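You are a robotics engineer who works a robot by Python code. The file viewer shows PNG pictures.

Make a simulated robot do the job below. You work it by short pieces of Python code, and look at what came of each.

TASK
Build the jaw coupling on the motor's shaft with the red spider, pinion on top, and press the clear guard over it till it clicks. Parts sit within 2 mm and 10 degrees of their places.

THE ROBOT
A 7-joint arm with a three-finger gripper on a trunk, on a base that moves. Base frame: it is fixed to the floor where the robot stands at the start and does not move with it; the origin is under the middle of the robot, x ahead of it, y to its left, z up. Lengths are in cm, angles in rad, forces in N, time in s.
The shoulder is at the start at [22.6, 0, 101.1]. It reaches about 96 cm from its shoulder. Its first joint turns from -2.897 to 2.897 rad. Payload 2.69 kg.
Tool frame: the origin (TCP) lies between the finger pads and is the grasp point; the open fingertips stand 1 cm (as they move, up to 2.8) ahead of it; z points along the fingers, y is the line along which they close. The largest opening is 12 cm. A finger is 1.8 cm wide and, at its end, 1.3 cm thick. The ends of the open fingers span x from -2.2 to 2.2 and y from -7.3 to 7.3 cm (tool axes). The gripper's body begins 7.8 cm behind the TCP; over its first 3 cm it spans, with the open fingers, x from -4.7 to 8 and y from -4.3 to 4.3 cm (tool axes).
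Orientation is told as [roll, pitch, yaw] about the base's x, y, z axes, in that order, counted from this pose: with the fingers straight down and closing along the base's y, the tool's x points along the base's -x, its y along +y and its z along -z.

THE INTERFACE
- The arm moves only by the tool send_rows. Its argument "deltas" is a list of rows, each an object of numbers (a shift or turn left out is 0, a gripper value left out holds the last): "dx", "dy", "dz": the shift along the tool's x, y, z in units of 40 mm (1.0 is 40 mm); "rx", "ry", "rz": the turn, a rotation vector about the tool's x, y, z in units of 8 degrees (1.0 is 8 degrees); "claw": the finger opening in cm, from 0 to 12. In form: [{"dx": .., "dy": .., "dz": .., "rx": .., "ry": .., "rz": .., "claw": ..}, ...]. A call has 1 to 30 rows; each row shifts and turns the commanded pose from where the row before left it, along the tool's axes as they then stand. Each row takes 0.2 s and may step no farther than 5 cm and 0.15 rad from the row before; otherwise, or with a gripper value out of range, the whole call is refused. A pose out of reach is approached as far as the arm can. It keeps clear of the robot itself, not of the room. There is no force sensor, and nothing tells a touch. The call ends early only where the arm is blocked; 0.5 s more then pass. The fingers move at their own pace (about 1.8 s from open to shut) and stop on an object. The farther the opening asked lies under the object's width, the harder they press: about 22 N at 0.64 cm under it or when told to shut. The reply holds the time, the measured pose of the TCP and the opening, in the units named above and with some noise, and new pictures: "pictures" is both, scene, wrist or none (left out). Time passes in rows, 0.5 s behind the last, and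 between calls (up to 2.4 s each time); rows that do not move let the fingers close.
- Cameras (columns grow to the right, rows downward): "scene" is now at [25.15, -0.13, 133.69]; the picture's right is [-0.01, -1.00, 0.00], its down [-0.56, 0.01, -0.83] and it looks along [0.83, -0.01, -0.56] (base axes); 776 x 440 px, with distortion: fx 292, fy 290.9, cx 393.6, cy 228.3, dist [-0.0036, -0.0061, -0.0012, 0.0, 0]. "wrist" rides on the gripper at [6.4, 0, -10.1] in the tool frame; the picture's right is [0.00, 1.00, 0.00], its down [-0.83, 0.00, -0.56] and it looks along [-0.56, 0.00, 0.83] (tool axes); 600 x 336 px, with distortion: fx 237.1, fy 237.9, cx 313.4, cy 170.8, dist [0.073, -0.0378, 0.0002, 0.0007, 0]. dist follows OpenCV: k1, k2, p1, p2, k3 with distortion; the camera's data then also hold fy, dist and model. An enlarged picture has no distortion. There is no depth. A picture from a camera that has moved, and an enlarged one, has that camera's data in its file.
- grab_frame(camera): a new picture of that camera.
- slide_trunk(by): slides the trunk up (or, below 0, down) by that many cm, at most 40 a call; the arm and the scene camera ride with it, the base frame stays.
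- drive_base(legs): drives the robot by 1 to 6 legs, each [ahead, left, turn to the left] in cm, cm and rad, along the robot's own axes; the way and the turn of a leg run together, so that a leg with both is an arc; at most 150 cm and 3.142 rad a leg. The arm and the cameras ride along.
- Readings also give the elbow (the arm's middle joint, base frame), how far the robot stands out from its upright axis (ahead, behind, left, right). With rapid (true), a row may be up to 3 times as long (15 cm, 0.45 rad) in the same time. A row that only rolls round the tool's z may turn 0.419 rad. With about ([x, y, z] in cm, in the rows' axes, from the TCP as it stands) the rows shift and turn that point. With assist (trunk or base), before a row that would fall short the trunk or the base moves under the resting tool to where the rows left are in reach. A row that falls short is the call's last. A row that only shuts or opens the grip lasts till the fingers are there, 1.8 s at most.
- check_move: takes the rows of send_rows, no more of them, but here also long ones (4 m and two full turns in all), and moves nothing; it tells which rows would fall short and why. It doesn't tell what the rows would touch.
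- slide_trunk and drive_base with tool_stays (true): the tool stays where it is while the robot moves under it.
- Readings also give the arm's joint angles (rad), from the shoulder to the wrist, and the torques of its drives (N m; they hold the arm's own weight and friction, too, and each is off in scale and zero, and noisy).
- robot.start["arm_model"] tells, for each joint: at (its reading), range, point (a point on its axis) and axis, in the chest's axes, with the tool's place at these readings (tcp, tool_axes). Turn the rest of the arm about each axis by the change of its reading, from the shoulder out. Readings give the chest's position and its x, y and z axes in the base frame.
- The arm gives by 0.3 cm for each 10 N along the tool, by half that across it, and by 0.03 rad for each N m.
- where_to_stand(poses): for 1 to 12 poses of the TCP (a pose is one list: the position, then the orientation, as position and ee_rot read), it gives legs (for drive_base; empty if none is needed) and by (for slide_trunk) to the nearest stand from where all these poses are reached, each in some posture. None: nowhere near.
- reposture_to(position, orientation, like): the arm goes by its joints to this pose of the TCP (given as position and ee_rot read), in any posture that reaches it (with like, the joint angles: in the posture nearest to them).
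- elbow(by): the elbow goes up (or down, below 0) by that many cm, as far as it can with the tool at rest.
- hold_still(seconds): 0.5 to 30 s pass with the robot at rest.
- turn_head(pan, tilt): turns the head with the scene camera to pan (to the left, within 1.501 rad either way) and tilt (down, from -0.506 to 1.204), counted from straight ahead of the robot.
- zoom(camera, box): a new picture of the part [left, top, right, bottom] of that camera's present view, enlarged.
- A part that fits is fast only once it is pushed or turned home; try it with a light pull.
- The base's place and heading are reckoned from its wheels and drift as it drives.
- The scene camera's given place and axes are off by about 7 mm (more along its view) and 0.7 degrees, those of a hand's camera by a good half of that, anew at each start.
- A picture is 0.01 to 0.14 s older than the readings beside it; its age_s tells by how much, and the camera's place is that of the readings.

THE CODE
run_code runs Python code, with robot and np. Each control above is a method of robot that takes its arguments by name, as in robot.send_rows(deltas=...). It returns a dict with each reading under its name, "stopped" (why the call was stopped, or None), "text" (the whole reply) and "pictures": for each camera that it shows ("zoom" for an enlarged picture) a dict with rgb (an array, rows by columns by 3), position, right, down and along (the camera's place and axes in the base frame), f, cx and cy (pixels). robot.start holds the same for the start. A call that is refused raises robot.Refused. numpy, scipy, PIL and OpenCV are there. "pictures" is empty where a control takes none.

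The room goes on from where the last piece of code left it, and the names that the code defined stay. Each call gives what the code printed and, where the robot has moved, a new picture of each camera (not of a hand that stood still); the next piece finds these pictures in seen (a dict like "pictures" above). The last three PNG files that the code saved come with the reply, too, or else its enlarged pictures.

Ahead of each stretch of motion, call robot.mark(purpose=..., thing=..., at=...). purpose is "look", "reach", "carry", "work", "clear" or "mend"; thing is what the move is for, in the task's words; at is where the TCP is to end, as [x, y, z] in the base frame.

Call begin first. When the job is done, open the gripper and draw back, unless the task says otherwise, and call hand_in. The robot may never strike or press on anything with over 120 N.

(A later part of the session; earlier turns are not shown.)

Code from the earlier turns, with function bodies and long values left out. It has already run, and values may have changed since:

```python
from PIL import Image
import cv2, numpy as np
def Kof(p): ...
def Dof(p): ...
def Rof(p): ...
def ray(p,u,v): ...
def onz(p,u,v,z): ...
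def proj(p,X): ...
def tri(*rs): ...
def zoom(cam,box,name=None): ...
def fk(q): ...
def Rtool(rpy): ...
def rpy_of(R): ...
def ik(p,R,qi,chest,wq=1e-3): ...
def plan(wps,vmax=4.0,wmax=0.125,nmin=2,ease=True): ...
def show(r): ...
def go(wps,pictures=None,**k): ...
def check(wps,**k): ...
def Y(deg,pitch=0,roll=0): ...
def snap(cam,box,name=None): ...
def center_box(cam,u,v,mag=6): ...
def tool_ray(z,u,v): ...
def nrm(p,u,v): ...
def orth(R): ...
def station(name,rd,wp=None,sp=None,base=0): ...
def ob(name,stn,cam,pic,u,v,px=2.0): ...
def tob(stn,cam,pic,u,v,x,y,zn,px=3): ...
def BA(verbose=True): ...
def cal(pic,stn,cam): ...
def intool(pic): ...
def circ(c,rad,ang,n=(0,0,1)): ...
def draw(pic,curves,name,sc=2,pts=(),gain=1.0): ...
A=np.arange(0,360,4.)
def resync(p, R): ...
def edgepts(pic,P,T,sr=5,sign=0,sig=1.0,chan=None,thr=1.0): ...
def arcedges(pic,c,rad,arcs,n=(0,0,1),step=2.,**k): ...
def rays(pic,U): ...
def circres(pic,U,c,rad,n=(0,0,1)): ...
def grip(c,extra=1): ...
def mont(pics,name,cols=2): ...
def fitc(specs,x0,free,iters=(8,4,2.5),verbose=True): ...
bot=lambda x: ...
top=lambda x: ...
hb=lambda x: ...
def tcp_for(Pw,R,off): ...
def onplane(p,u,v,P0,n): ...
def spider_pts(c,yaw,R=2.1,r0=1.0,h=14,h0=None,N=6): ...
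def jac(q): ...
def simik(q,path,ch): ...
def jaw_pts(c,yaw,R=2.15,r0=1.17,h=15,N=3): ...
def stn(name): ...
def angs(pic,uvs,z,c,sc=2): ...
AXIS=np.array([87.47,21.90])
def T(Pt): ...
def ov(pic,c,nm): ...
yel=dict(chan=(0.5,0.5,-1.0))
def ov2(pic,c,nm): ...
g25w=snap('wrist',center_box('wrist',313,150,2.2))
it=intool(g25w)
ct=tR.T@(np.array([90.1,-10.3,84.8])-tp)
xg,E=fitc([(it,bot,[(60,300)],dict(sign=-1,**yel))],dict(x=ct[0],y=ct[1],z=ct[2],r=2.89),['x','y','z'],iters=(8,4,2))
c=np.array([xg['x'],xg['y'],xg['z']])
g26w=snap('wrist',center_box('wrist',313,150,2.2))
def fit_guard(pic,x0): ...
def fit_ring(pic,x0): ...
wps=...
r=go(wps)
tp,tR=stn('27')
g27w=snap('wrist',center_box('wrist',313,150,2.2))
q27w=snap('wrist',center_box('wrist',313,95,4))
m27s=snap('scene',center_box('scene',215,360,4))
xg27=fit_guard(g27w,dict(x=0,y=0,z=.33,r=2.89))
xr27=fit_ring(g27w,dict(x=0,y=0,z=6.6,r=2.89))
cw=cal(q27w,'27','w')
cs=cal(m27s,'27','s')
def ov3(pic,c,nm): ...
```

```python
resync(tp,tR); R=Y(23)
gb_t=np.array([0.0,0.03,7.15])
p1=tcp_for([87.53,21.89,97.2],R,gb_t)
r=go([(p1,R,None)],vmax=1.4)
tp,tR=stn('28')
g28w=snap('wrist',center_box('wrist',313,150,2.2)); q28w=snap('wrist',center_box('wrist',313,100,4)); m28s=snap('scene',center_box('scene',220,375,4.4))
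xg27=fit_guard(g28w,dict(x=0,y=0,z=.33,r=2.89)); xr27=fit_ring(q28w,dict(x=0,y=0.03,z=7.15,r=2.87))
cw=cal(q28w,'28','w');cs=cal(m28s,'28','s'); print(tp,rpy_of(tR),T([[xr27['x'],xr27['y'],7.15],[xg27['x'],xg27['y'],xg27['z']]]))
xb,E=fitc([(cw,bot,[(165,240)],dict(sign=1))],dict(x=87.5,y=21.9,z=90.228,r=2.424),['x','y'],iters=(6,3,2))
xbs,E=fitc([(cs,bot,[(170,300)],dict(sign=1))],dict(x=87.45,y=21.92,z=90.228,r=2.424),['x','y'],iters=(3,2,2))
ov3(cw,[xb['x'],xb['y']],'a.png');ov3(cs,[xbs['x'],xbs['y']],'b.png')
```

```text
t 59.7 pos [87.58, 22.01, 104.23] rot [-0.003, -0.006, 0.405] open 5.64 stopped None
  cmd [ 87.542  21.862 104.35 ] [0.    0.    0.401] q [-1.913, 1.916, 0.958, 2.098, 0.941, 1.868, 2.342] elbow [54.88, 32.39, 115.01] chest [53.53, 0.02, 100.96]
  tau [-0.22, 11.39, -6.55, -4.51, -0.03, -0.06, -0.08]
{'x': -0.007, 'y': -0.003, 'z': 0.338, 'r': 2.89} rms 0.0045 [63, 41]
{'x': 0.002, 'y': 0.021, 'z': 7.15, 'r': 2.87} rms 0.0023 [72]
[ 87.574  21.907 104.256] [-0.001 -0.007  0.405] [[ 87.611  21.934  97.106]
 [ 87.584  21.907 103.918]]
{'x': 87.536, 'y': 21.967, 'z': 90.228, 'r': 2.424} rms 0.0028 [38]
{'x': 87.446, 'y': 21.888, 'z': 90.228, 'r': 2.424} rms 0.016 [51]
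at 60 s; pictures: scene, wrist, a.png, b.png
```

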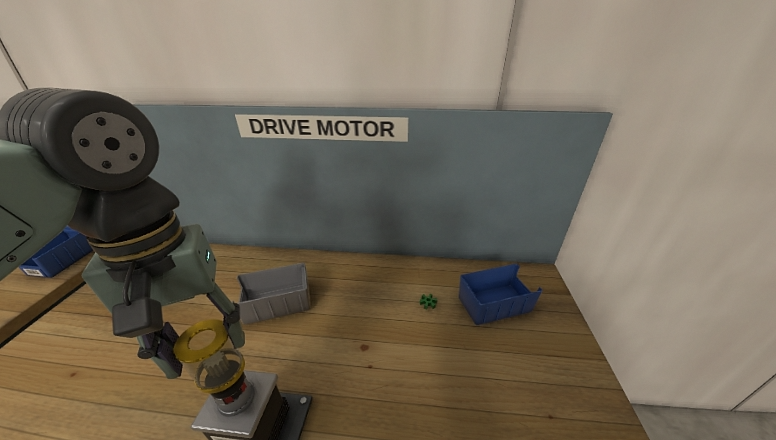

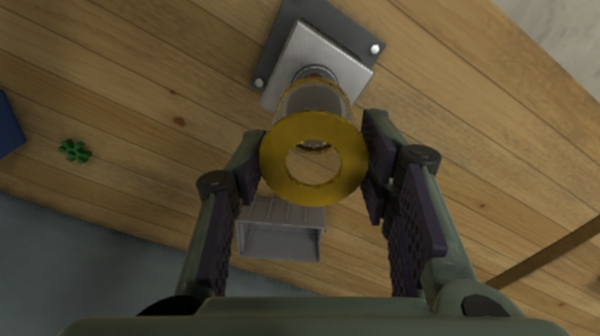

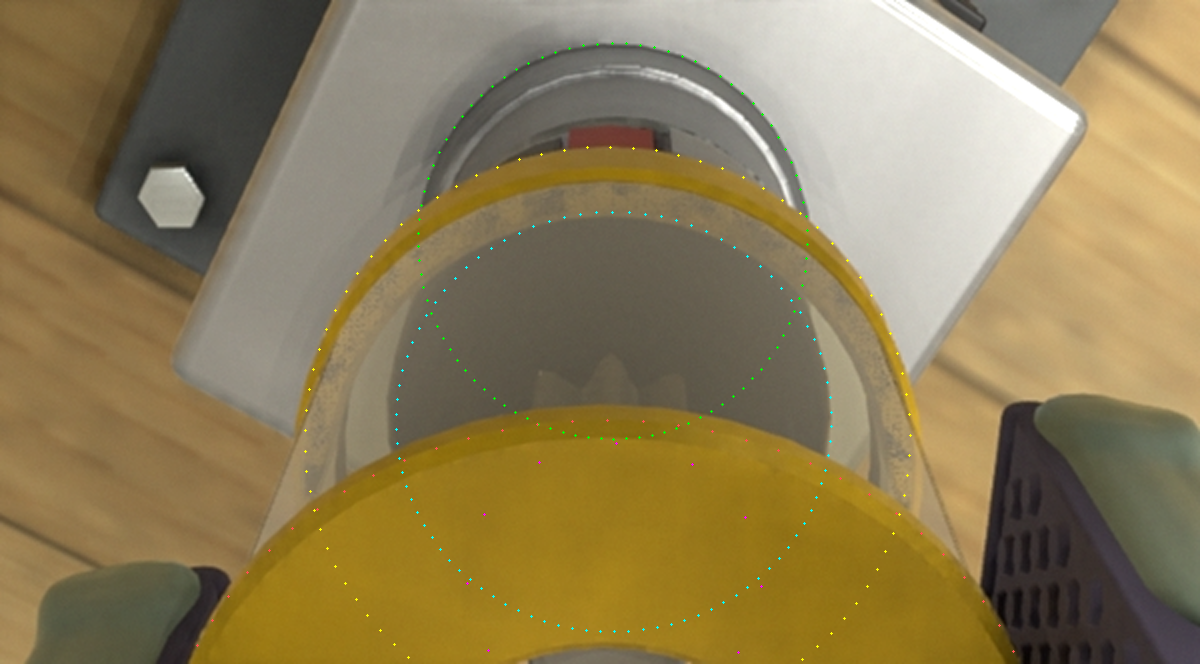

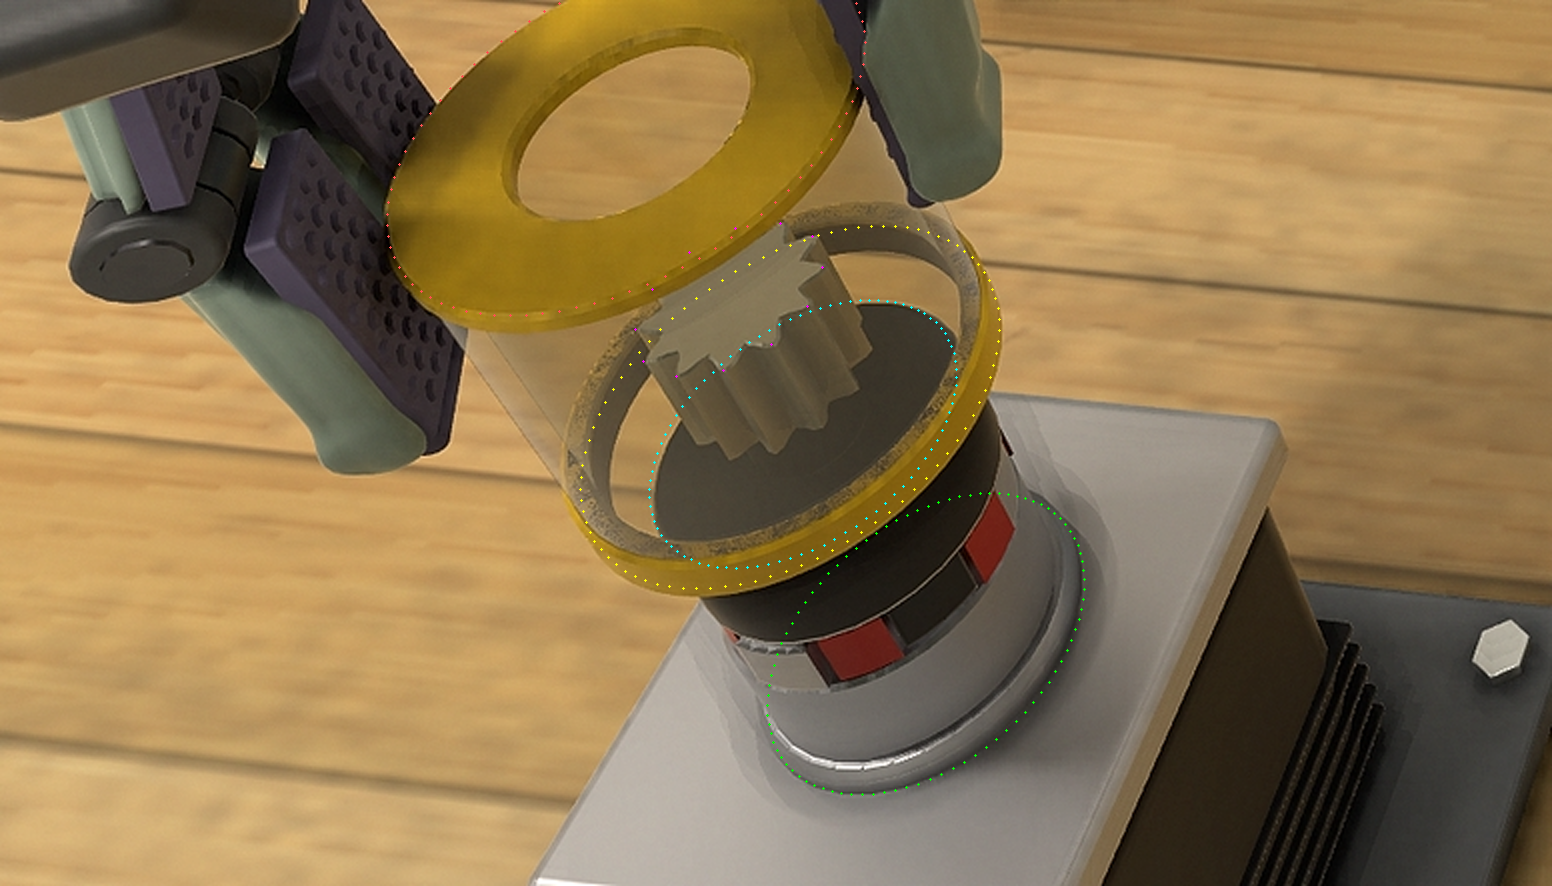

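```python
resync(tp,tR)
p1=tcp_for([87.53,21.94,91.2],R,np.array([0,0.02,7.15]))
r=go([([p1[0],p1[1],103.6],R,None),([p1[0],p1[1],99.9],R,None)],vmax=0.6,ease=False)
if r['position'][2]<100.12 and r['joint torques'][2]<-5.3:
    r=go([(p1,R,None)],vmax=0.55,ease=False)
tp,tR=stn('29')
g29w=snap('wrist',center_box('wrist',313,150,2.2)); q29w=snap('wrist',center_box('wrist',313,100,4)); m29s=snap('scene',center_box('scene',226,385,5.5))
xg27=fit_guard(g29w,dict(x=0,y=0,z=.33,r=2.89)); xr27=fit_ring(q29w,dict(x=0,y=0.03,z=7.15,r=2.87))
cw=cal(q29w,'29','w');cs=cal(m29s,'29','s'); print(tp,rpy_of(tR),T([[xr27['x'],xr27['y'],7.15],[xg27['x'],xg27['y'],xg27['z']]]))
ov3(cw,[87.53,21.94],'a.png');ov3(cs,[87.445,21.89],'b.png');Image.fromarray(g29w['rgb']).save('c.png')
```

```text
t 61.6 pos [87.55, 21.97, 99.9] rot [-0.003, 0.006, 0.405] open 5.64 stopped None
  cmd [87.538 21.922 99.9  ] [0.    0.    0.401] q [-1.923, 1.866, 1.033, 2.176, 1.002, 1.812, 2.33] elbow [54.72, 32.82, 112.77] chest [53.65, -0.01, 100.87]
  tau [-1.18, 11.09, -6.94, -4.41, 0.0, -0.1, -0.1]
t 62.6 pos [87.63, 21.89, 98.32] rot [-0.003, 0.006, 0.405] open 5.64 stopped None
  cmd [87.538 21.922 98.35 ] [0.    0.    0.401] q [-1.925, 1.843, 1.061, 2.206, 1.033, 1.792, 2.323] elbow [54.64, 33.23, 112.28] chest [53.65, -0.01, 100.88]
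  tau [-0.95, 10.56, -6.65, -4.02, 0.0, -0.12, -0.03]
{'x': -0.014, 'y': -0.005, 'z': 0.36, 'r': 2.89} rms 0.008 [58, 41]
{'x': -0.001, 'y': 0.018, 'z': 7.15, 'r': 2.87} rms 0.002 [72]
[87.584 21.954 98.306] [-0.002  0.004  0.405] [[87.555 21.946 91.156]
 [87.598 21.953 97.946]]
at 63 s; pictures: scene, wrist, a.png, b.png, c.png
```

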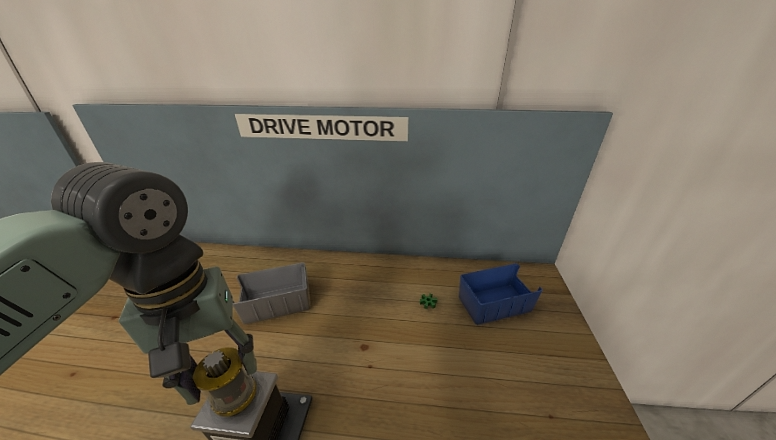

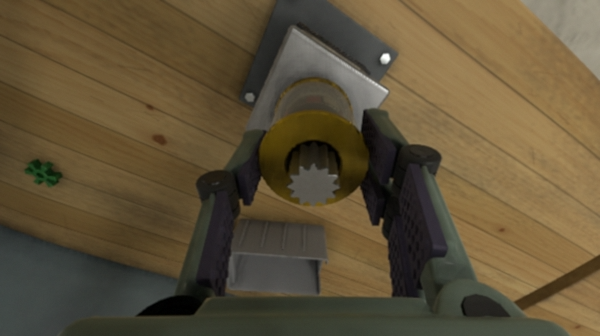

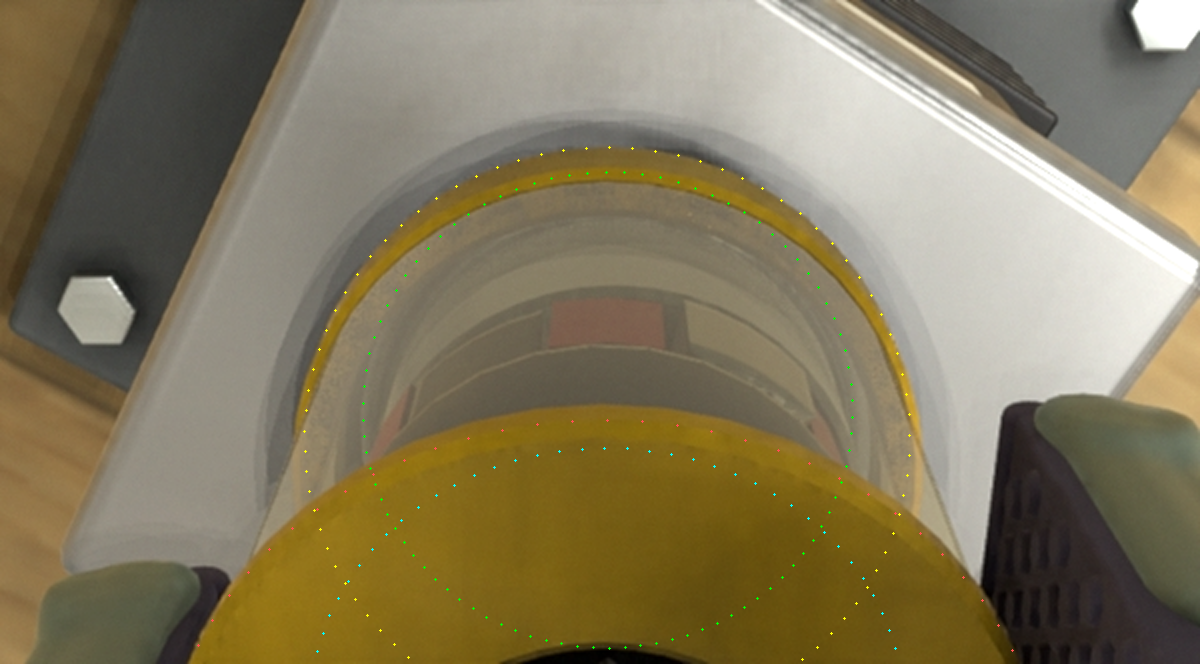

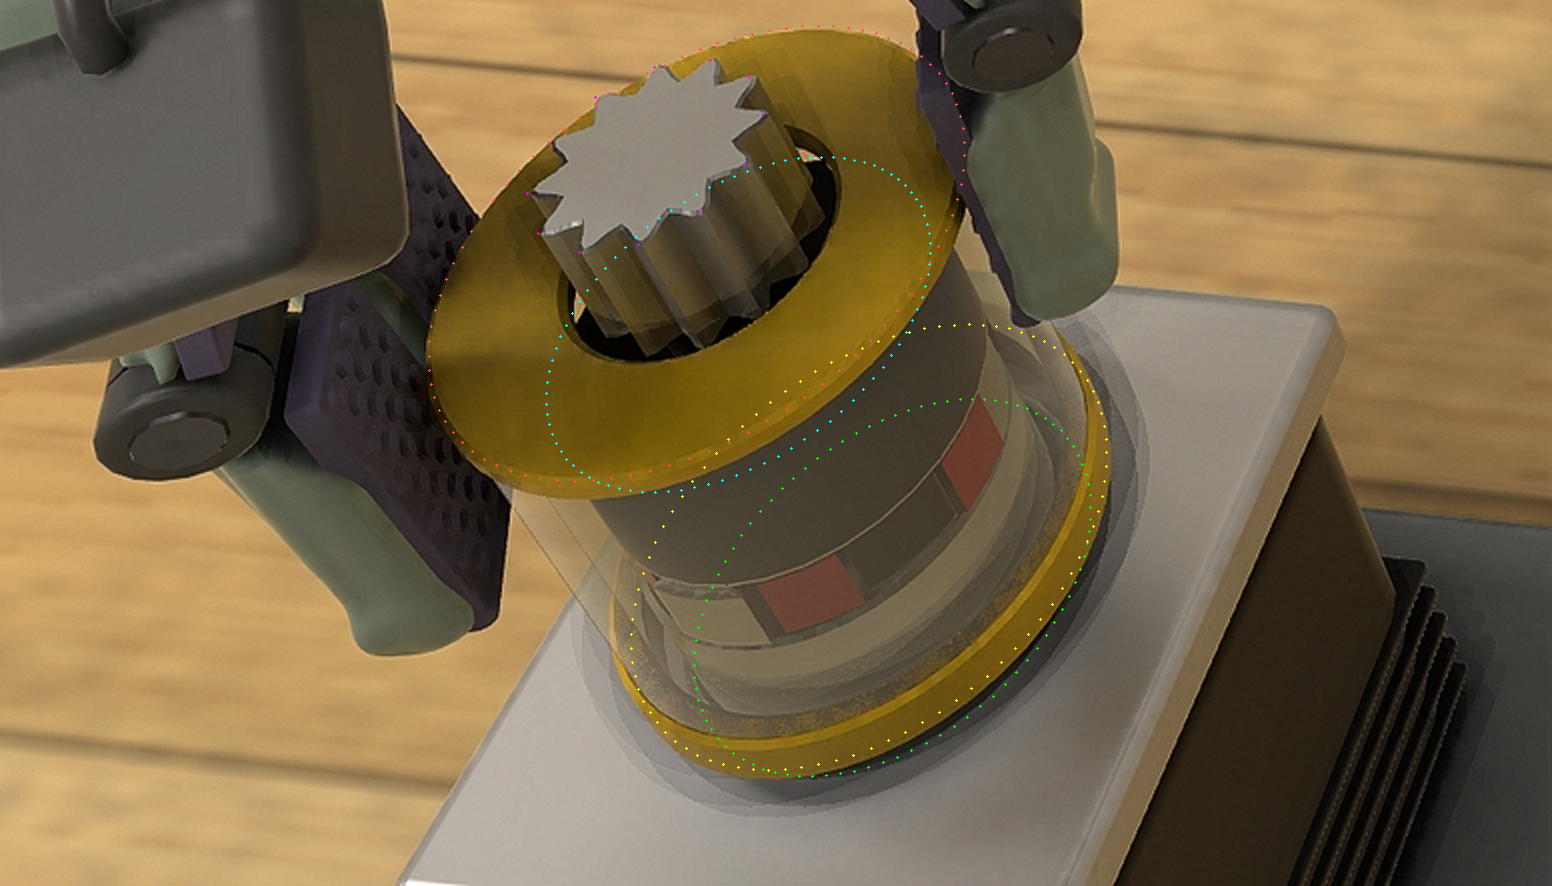

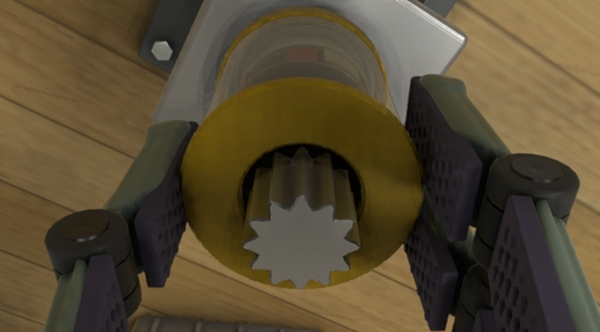

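```python
robot.mark(purpose='work',thing='clear guard',at=[p1[0],p1[1],97.4])
r=go([([p1[0],p1[1],96.7],R,None)],vmax=0.25,ease=False)
def guard_state(name,pics=True):
    global tp,tR,xg27,xr27
    tp,tR=stn(name)
    g=snap('wrist',center_box('wrist',313,150,2.2)); q=snap('wrist',center_box('wrist',313,100,4)); m=snap('scene',center_box('scene',226,385,5.5))
    xg27=fit_guard(g,dict(xg27)); 
    it=intool(q); xr27,E=fitc([(it,bot,[(-75,75)],dict(sign=-1,**yel))],dict(x=0,y=0.02,z=xg27['z']+6.8,r=2.87),['x','y'],iters=(8,4,2))
    print('tcp',tp,rpy_of(tR),'top',T([[xg27['x'],xg27['y'],xg27['z']]]))
    cs=cal(m,name,'s'); c=[87.445,21.89]
    draw(cs,[circ([*c,90.228],2.87,A),circ([*c,97.1],2.89,A),circ([*c,99.94],1.22,np.arange(23,383,30))],'b.png',gain=1.3)
    Image.fromarray(g['rgb']).save('a.png')
    return g,q,m
g30,q30,m30=guard_state('30')
```

```text
t 64.2 pos [87.46, 21.9, 97.24] rot [0.0, 0.0, 0.398] open 5.61 stopped None
  cmd [87.538 21.922 96.7  ] [0.    0.    0.401] q [-1.927, 1.824, 1.079, 2.225, 1.058, 1.782, 2.323] elbow [54.46, 33.21, 111.2] chest [53.6, -0.04, 100.9]
  tau [-1.07, 8.93, -2.4, -1.45, 0.06, -0.17, -0.23]
{'x': -0.001, 'y': -0.003, 'z': 0.086, 'r': 2.89} rms 0.0043 [23, 41]
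{'x': -0.104, 'y': 0.071, 'z': 6.886, 'r': 2.87} rms 0.0121 [30]
tcp [87.471 21.889 97.336] [-0.  -0.   0.4] top [[87.473 21.887 97.251]]
at 64 s; pictures: scene, wrist, b.png, a.png
```

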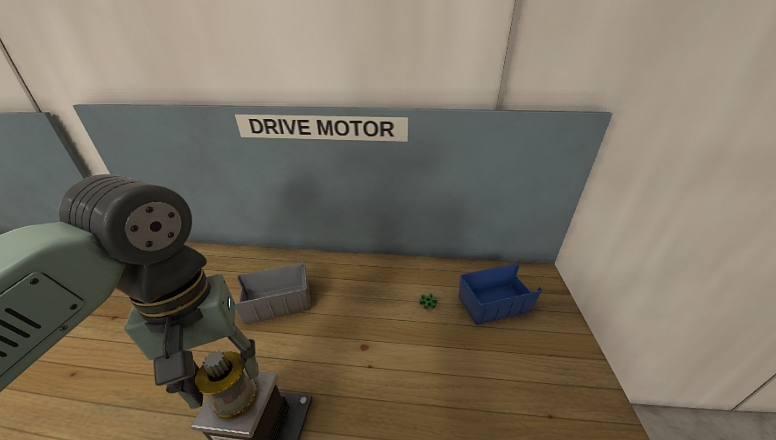

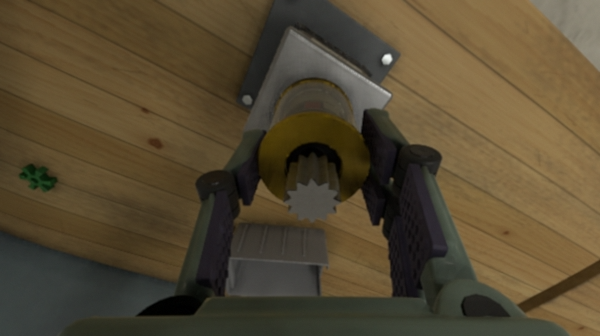

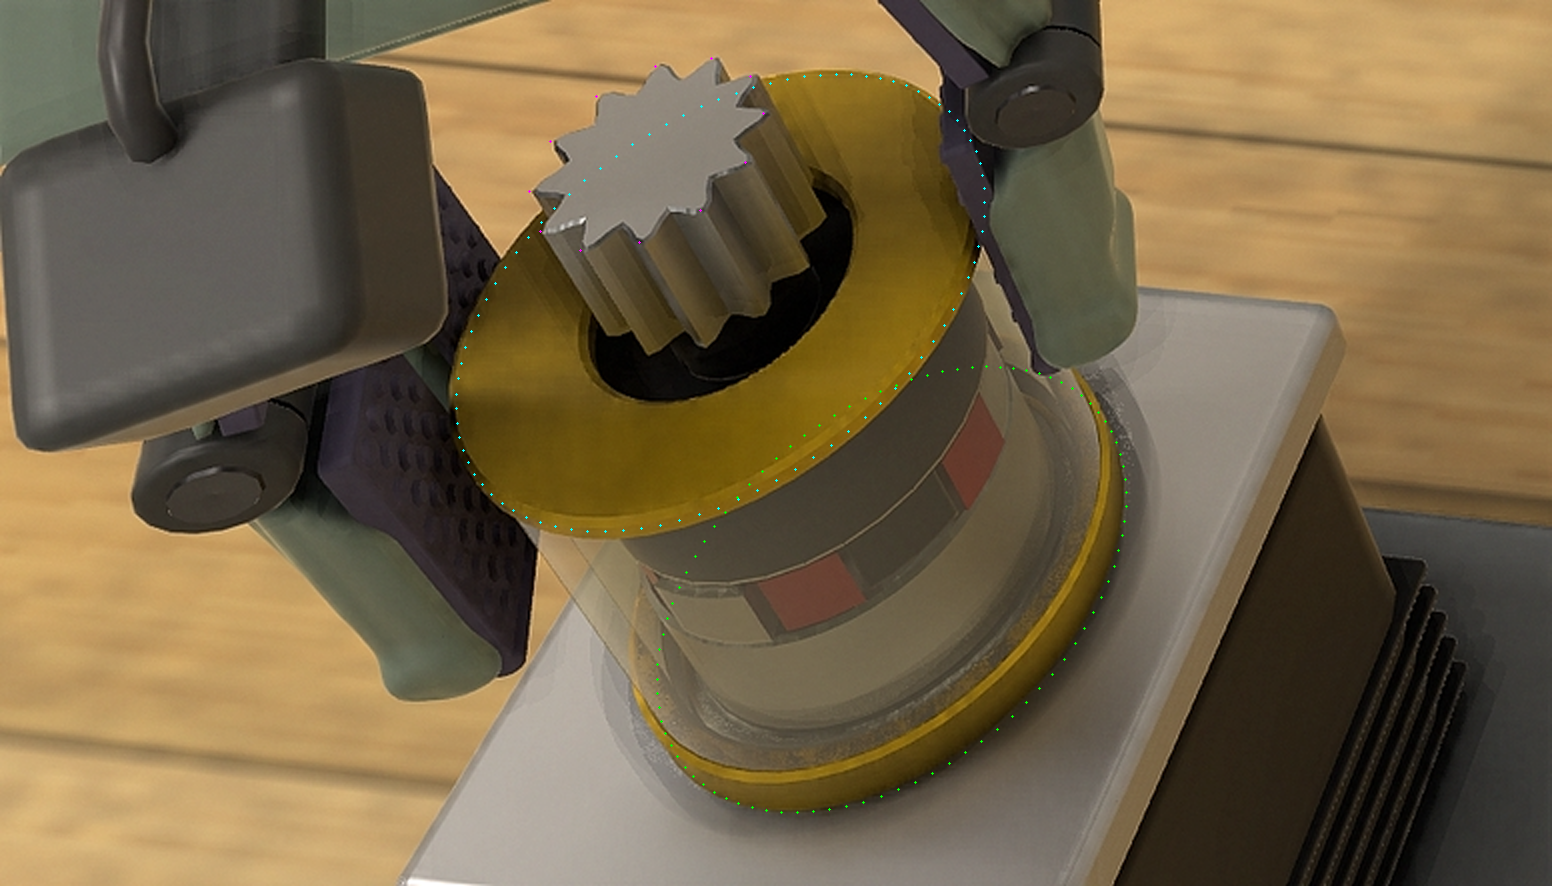

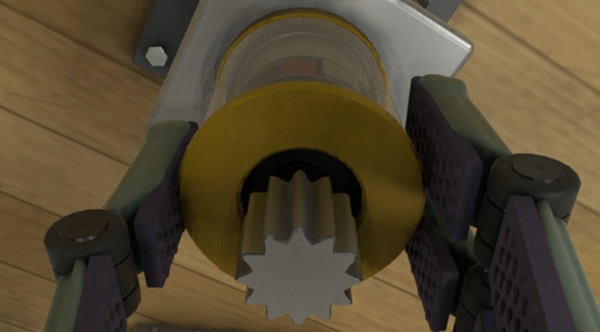

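```python
r=go([([p1[0],p1[1],97.62],R,None)],vmax=0.32,ease=False)
g31,q31,m31=guard_state('31')
```

```text
t 65.1 pos [87.46, 21.9, 97.23] rot [-0.002, 0.002, 0.402] open 5.61 stopped None
  cmd [87.538 21.922 97.62 ] [0.    0.    0.401] q [-1.934, 1.834, 1.082, 2.227, 1.051, 1.772, 2.327] elbow [54.25, 33.24, 111.78] chest [53.67, -0.01, 100.9]
  tau [-0.26, 12.39, -8.47, -5.6, -0.19, -0.03, -0.08]
{'x': -0.002, 'y': -0.004, 'z': 0.084, 'r': 2.89} rms 0.0042 [24, 41]
{'x': 0.005, 'y': 0.006, 'z': 6.884, 'r': 2.87} rms 0.0027 [67]
tcp [87.444 21.921 97.235] [-0.001  0.002  0.403] top [[87.447 21.918 97.151]]
at 65 s; pictures: scene, wrist, b.png, a.png
```

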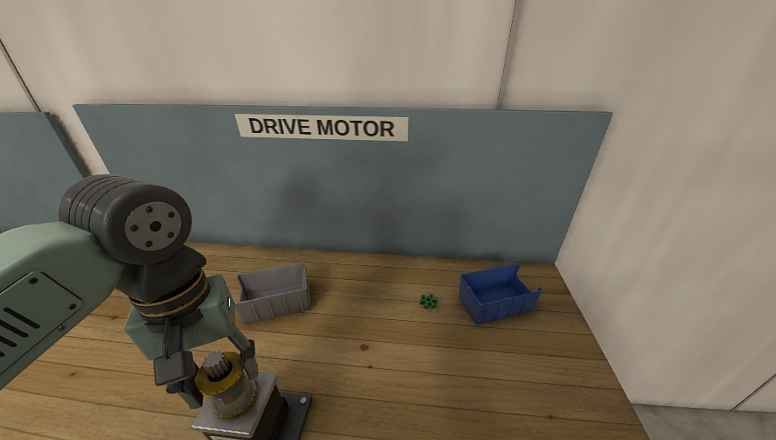

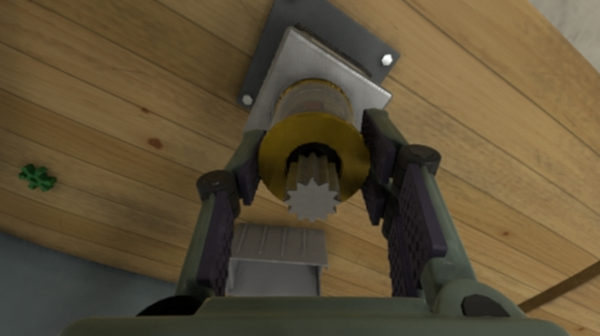

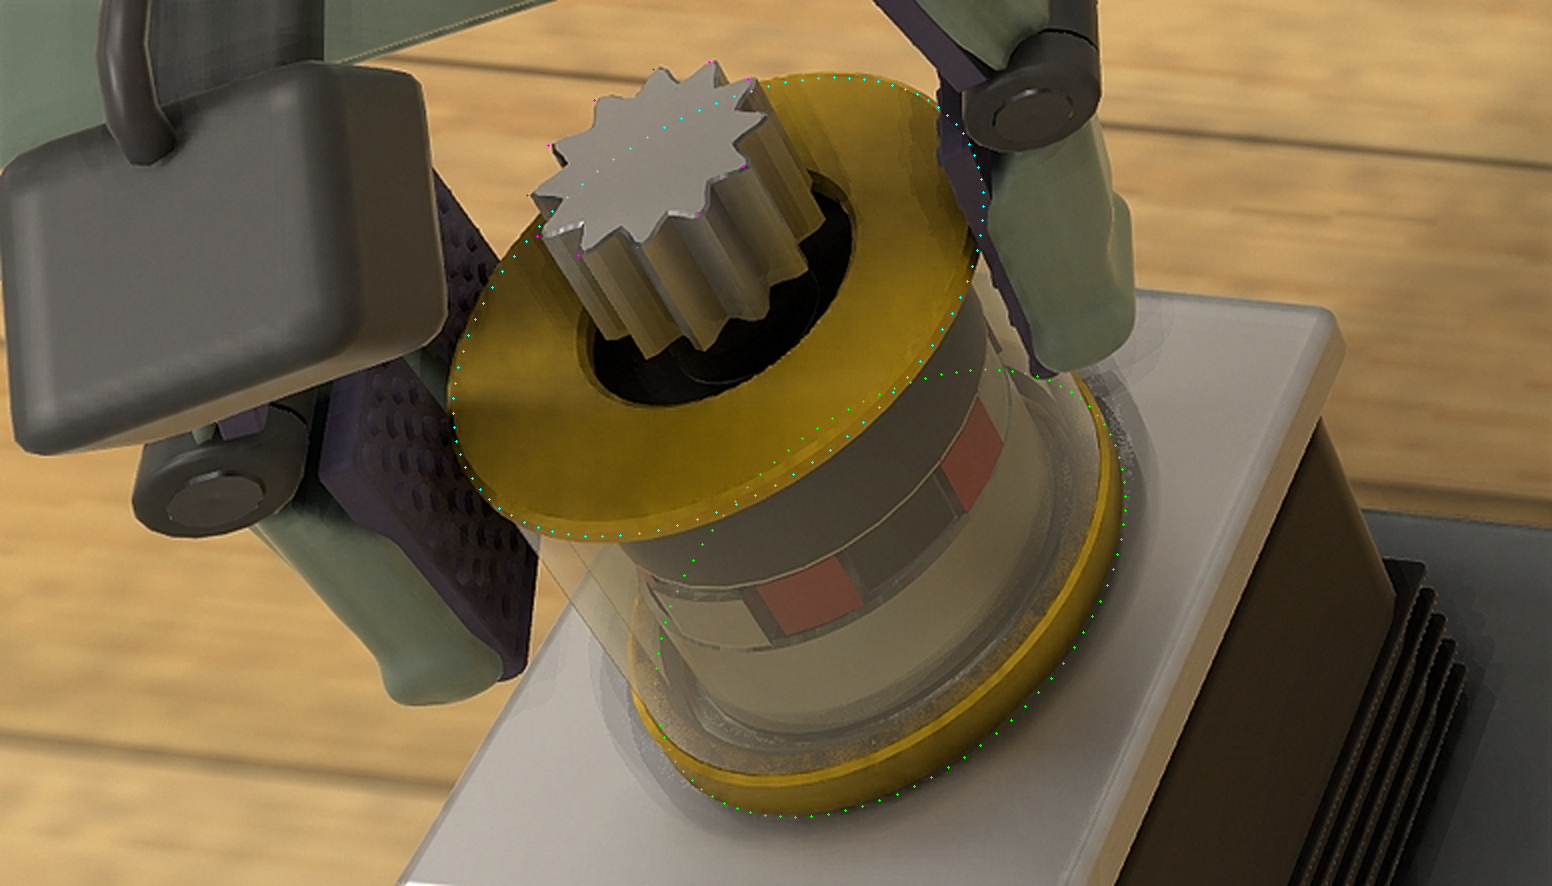

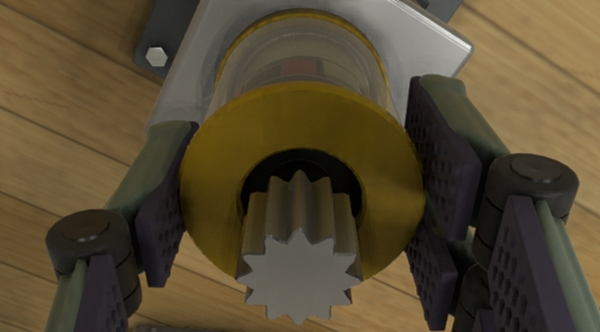

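```python
robot.mark(purpose='clear',thing='clear guard',at=[86,17,110])
r=grip(8.0,0)
```

```text
t 65.9 pos [87.45, 21.97, 97.66] rot [-0.003, 0.003, 0.402] open 8.0 stopped None
  cmd [87.538 21.922 97.62 ] [0.    0.    0.401] q [-1.932, 1.838, 1.077, 2.22, 1.045, 1.777, 2.328] elbow [54.19, 33.29, 112.24] chest [53.69, 0.01, 100.8]
  tau [-0.53, 11.47, -6.31, -4.2, -0.05, -0.02, -0.07]
at 66 s; pictures: scene, wrist
```

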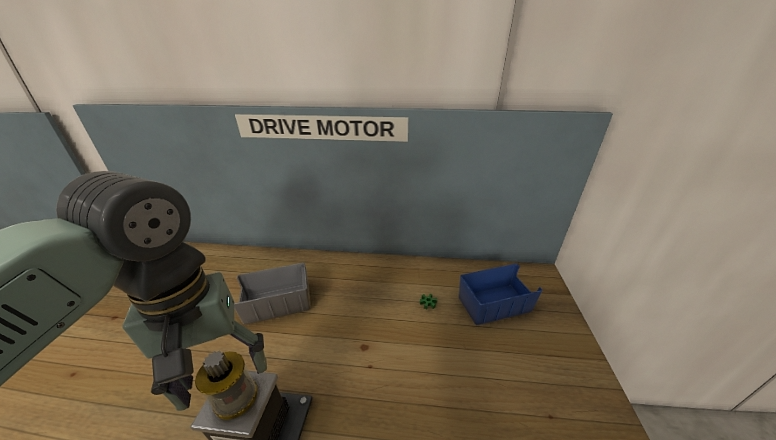

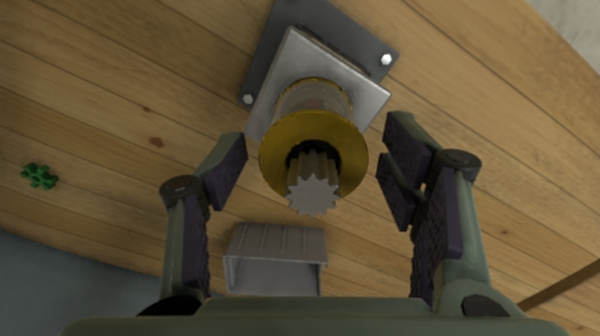

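```python
wps=[([p1[0],p1[1],104],R,None),([86,17,112],R,None)]
check(wps,vmax=3.0)
r=go(wps,vmax=3.0)
tp,tR=stn('32')
m32=snap('scene',center_box('scene',226,385,5.5)); cs=cal(m32,'32','s'); c=[87.445,21.89]
draw(cs,[circ([*c,90.228],2.87,A),circ([*c,97.1],2.89,A),circ([*c,93.08],2.18,np.arange(150,300,4.)),circ([*c,94.48],2.18,np.arange(150,300,4.)),circ([*c,99.94],1.22,np.arange(23,383,30))],'b.png',gain=1.3)
u=proj(cal(robot.grab_frame(camera='wrist')['pictures']['wrist'],'32','w'),[[*c,95]])[0]
q32=snap('wrist',center_box('wrist',u[0],u[1],3.2),'a.png')
```

```text
8 would fall short: row 7, 8 (row 7: the arm would meet the robot's body; short by 2.2 cm and 0.0 rad; another posture of the arm reaches the last pose; with assist the robot looks for a place from which the rows are in reach)
t 67.8 pos [86.67, 19.24, 109.7] rot [-0.002, 0.002, 0.402] open 8.0 stopped None
  cmd [ 86.  17. 112.] [0.    0.    0.401] q [-1.836, 1.941, 0.82, 2.025, 0.841, 1.997, 2.238] elbow [57.72, 32.02, 115.87] chest [53.61, 0.05, 100.84]
  tau [-0.64, 10.72, -5.24, -5.09, -0.12, -0.05, -0.02]
clock: 67.8
position: [86.67, 19.24, 109.7]
ee_rot: [-0.002, 0.002, 0.402]
opening: 8.0
joint angles: [-1.836, 1.941, 0.82, 2.025, 0.841, 1.997, 2.238]
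joint torques: [-0.64, 10.72, -5.24, -5.09, -0.12, -0.05, -0.02]
elbow: [57.72, 32.02, 115.87]
out of reach, approached as far as the arm can: row 7 (row 7: the arm would meet the robot's body; short by 2.1 cm and 0.0 rad)
joints allow a turn about the tool's z of: [0.698, 0.0]
trunk travel left (down, up): [-58.6, 2.7]
robot x, y, heading: [41.11, 0.03, -0.004]
stands out: [50.7, 30.6, 39.9, 30.6]
chest position: [53.61, 0.05, 100.84]
chest axes: [[1.0, 0.0, 0.0001], [0.0, 1.0, 0.0002], [-0.0001, -0.0002, 1.0]]
head pan, tilt: [-0.014, 0.59]
at 68 s; pictures: scene, wrist, b.png, a.png
```

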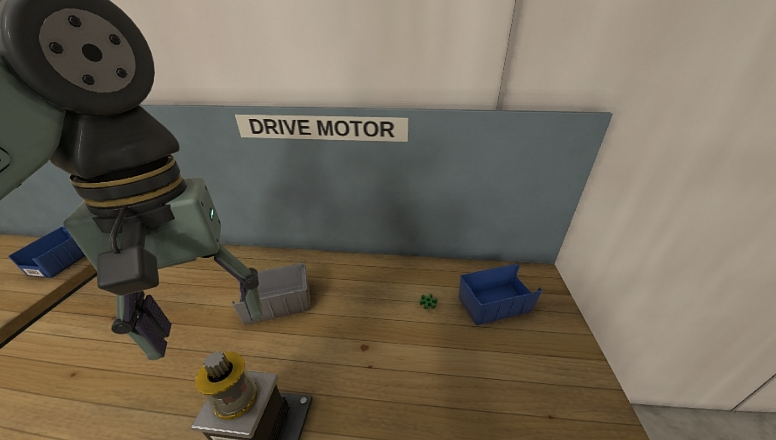

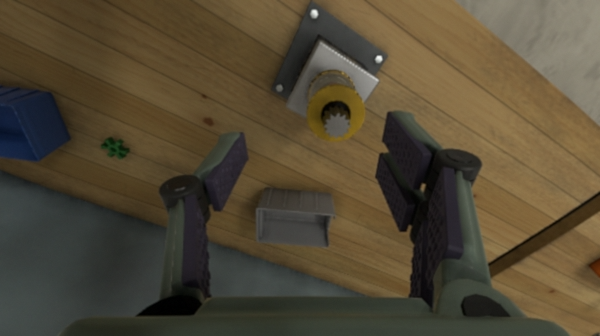

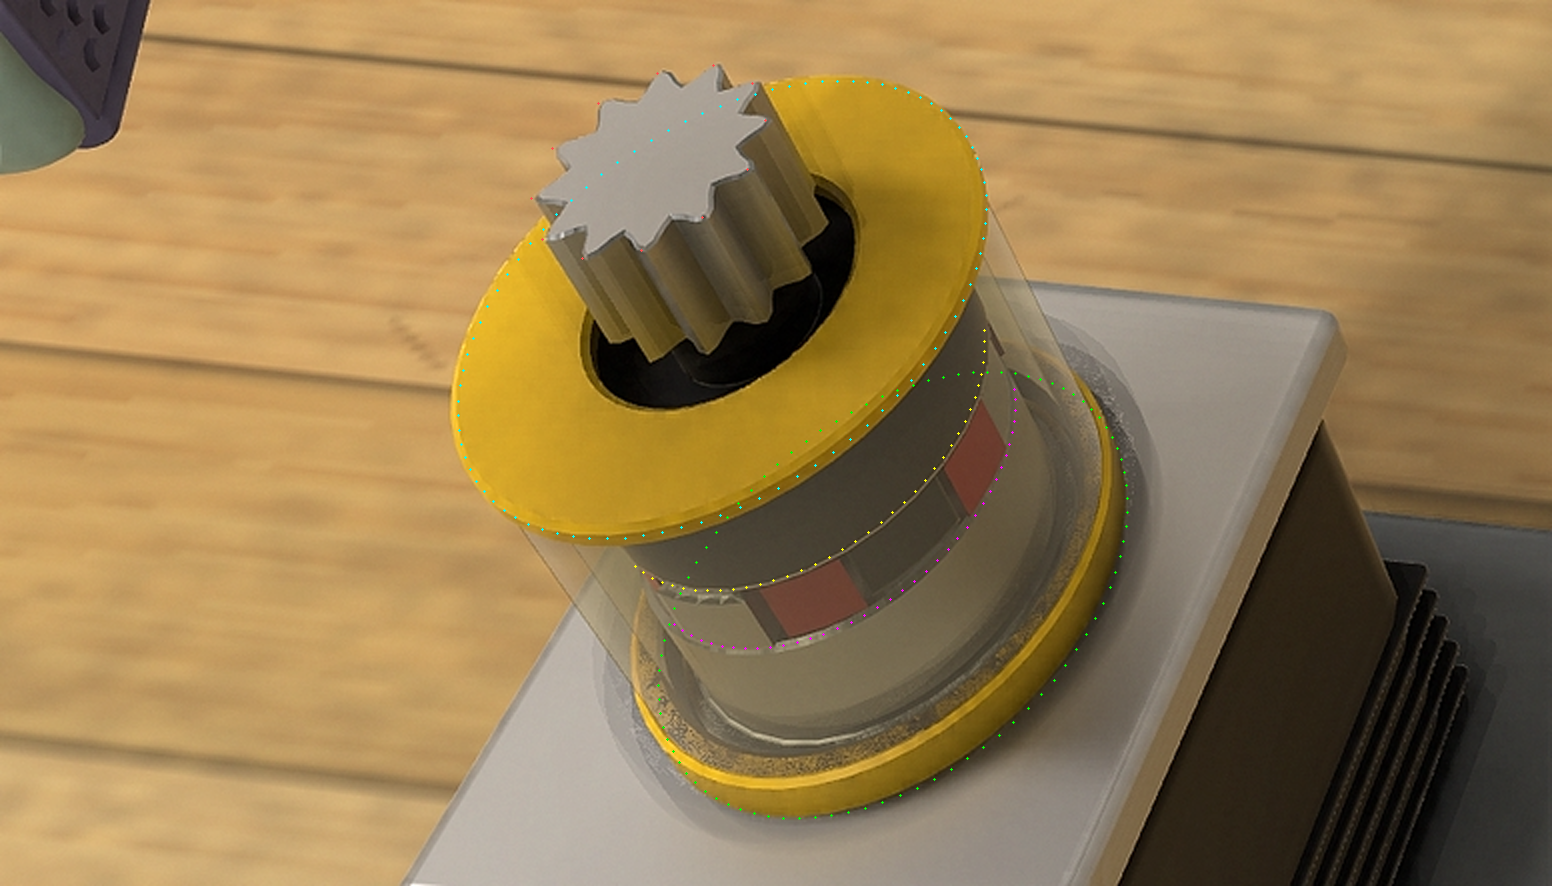

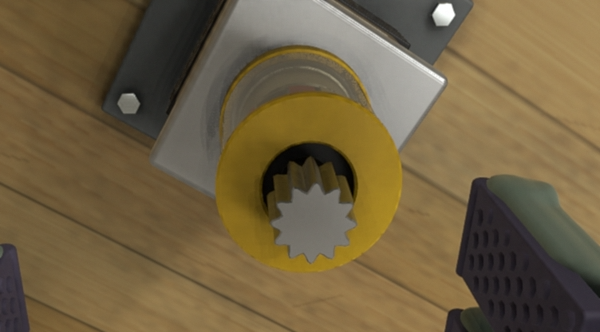

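Request:
hand_in()

```text
Handed in.
```

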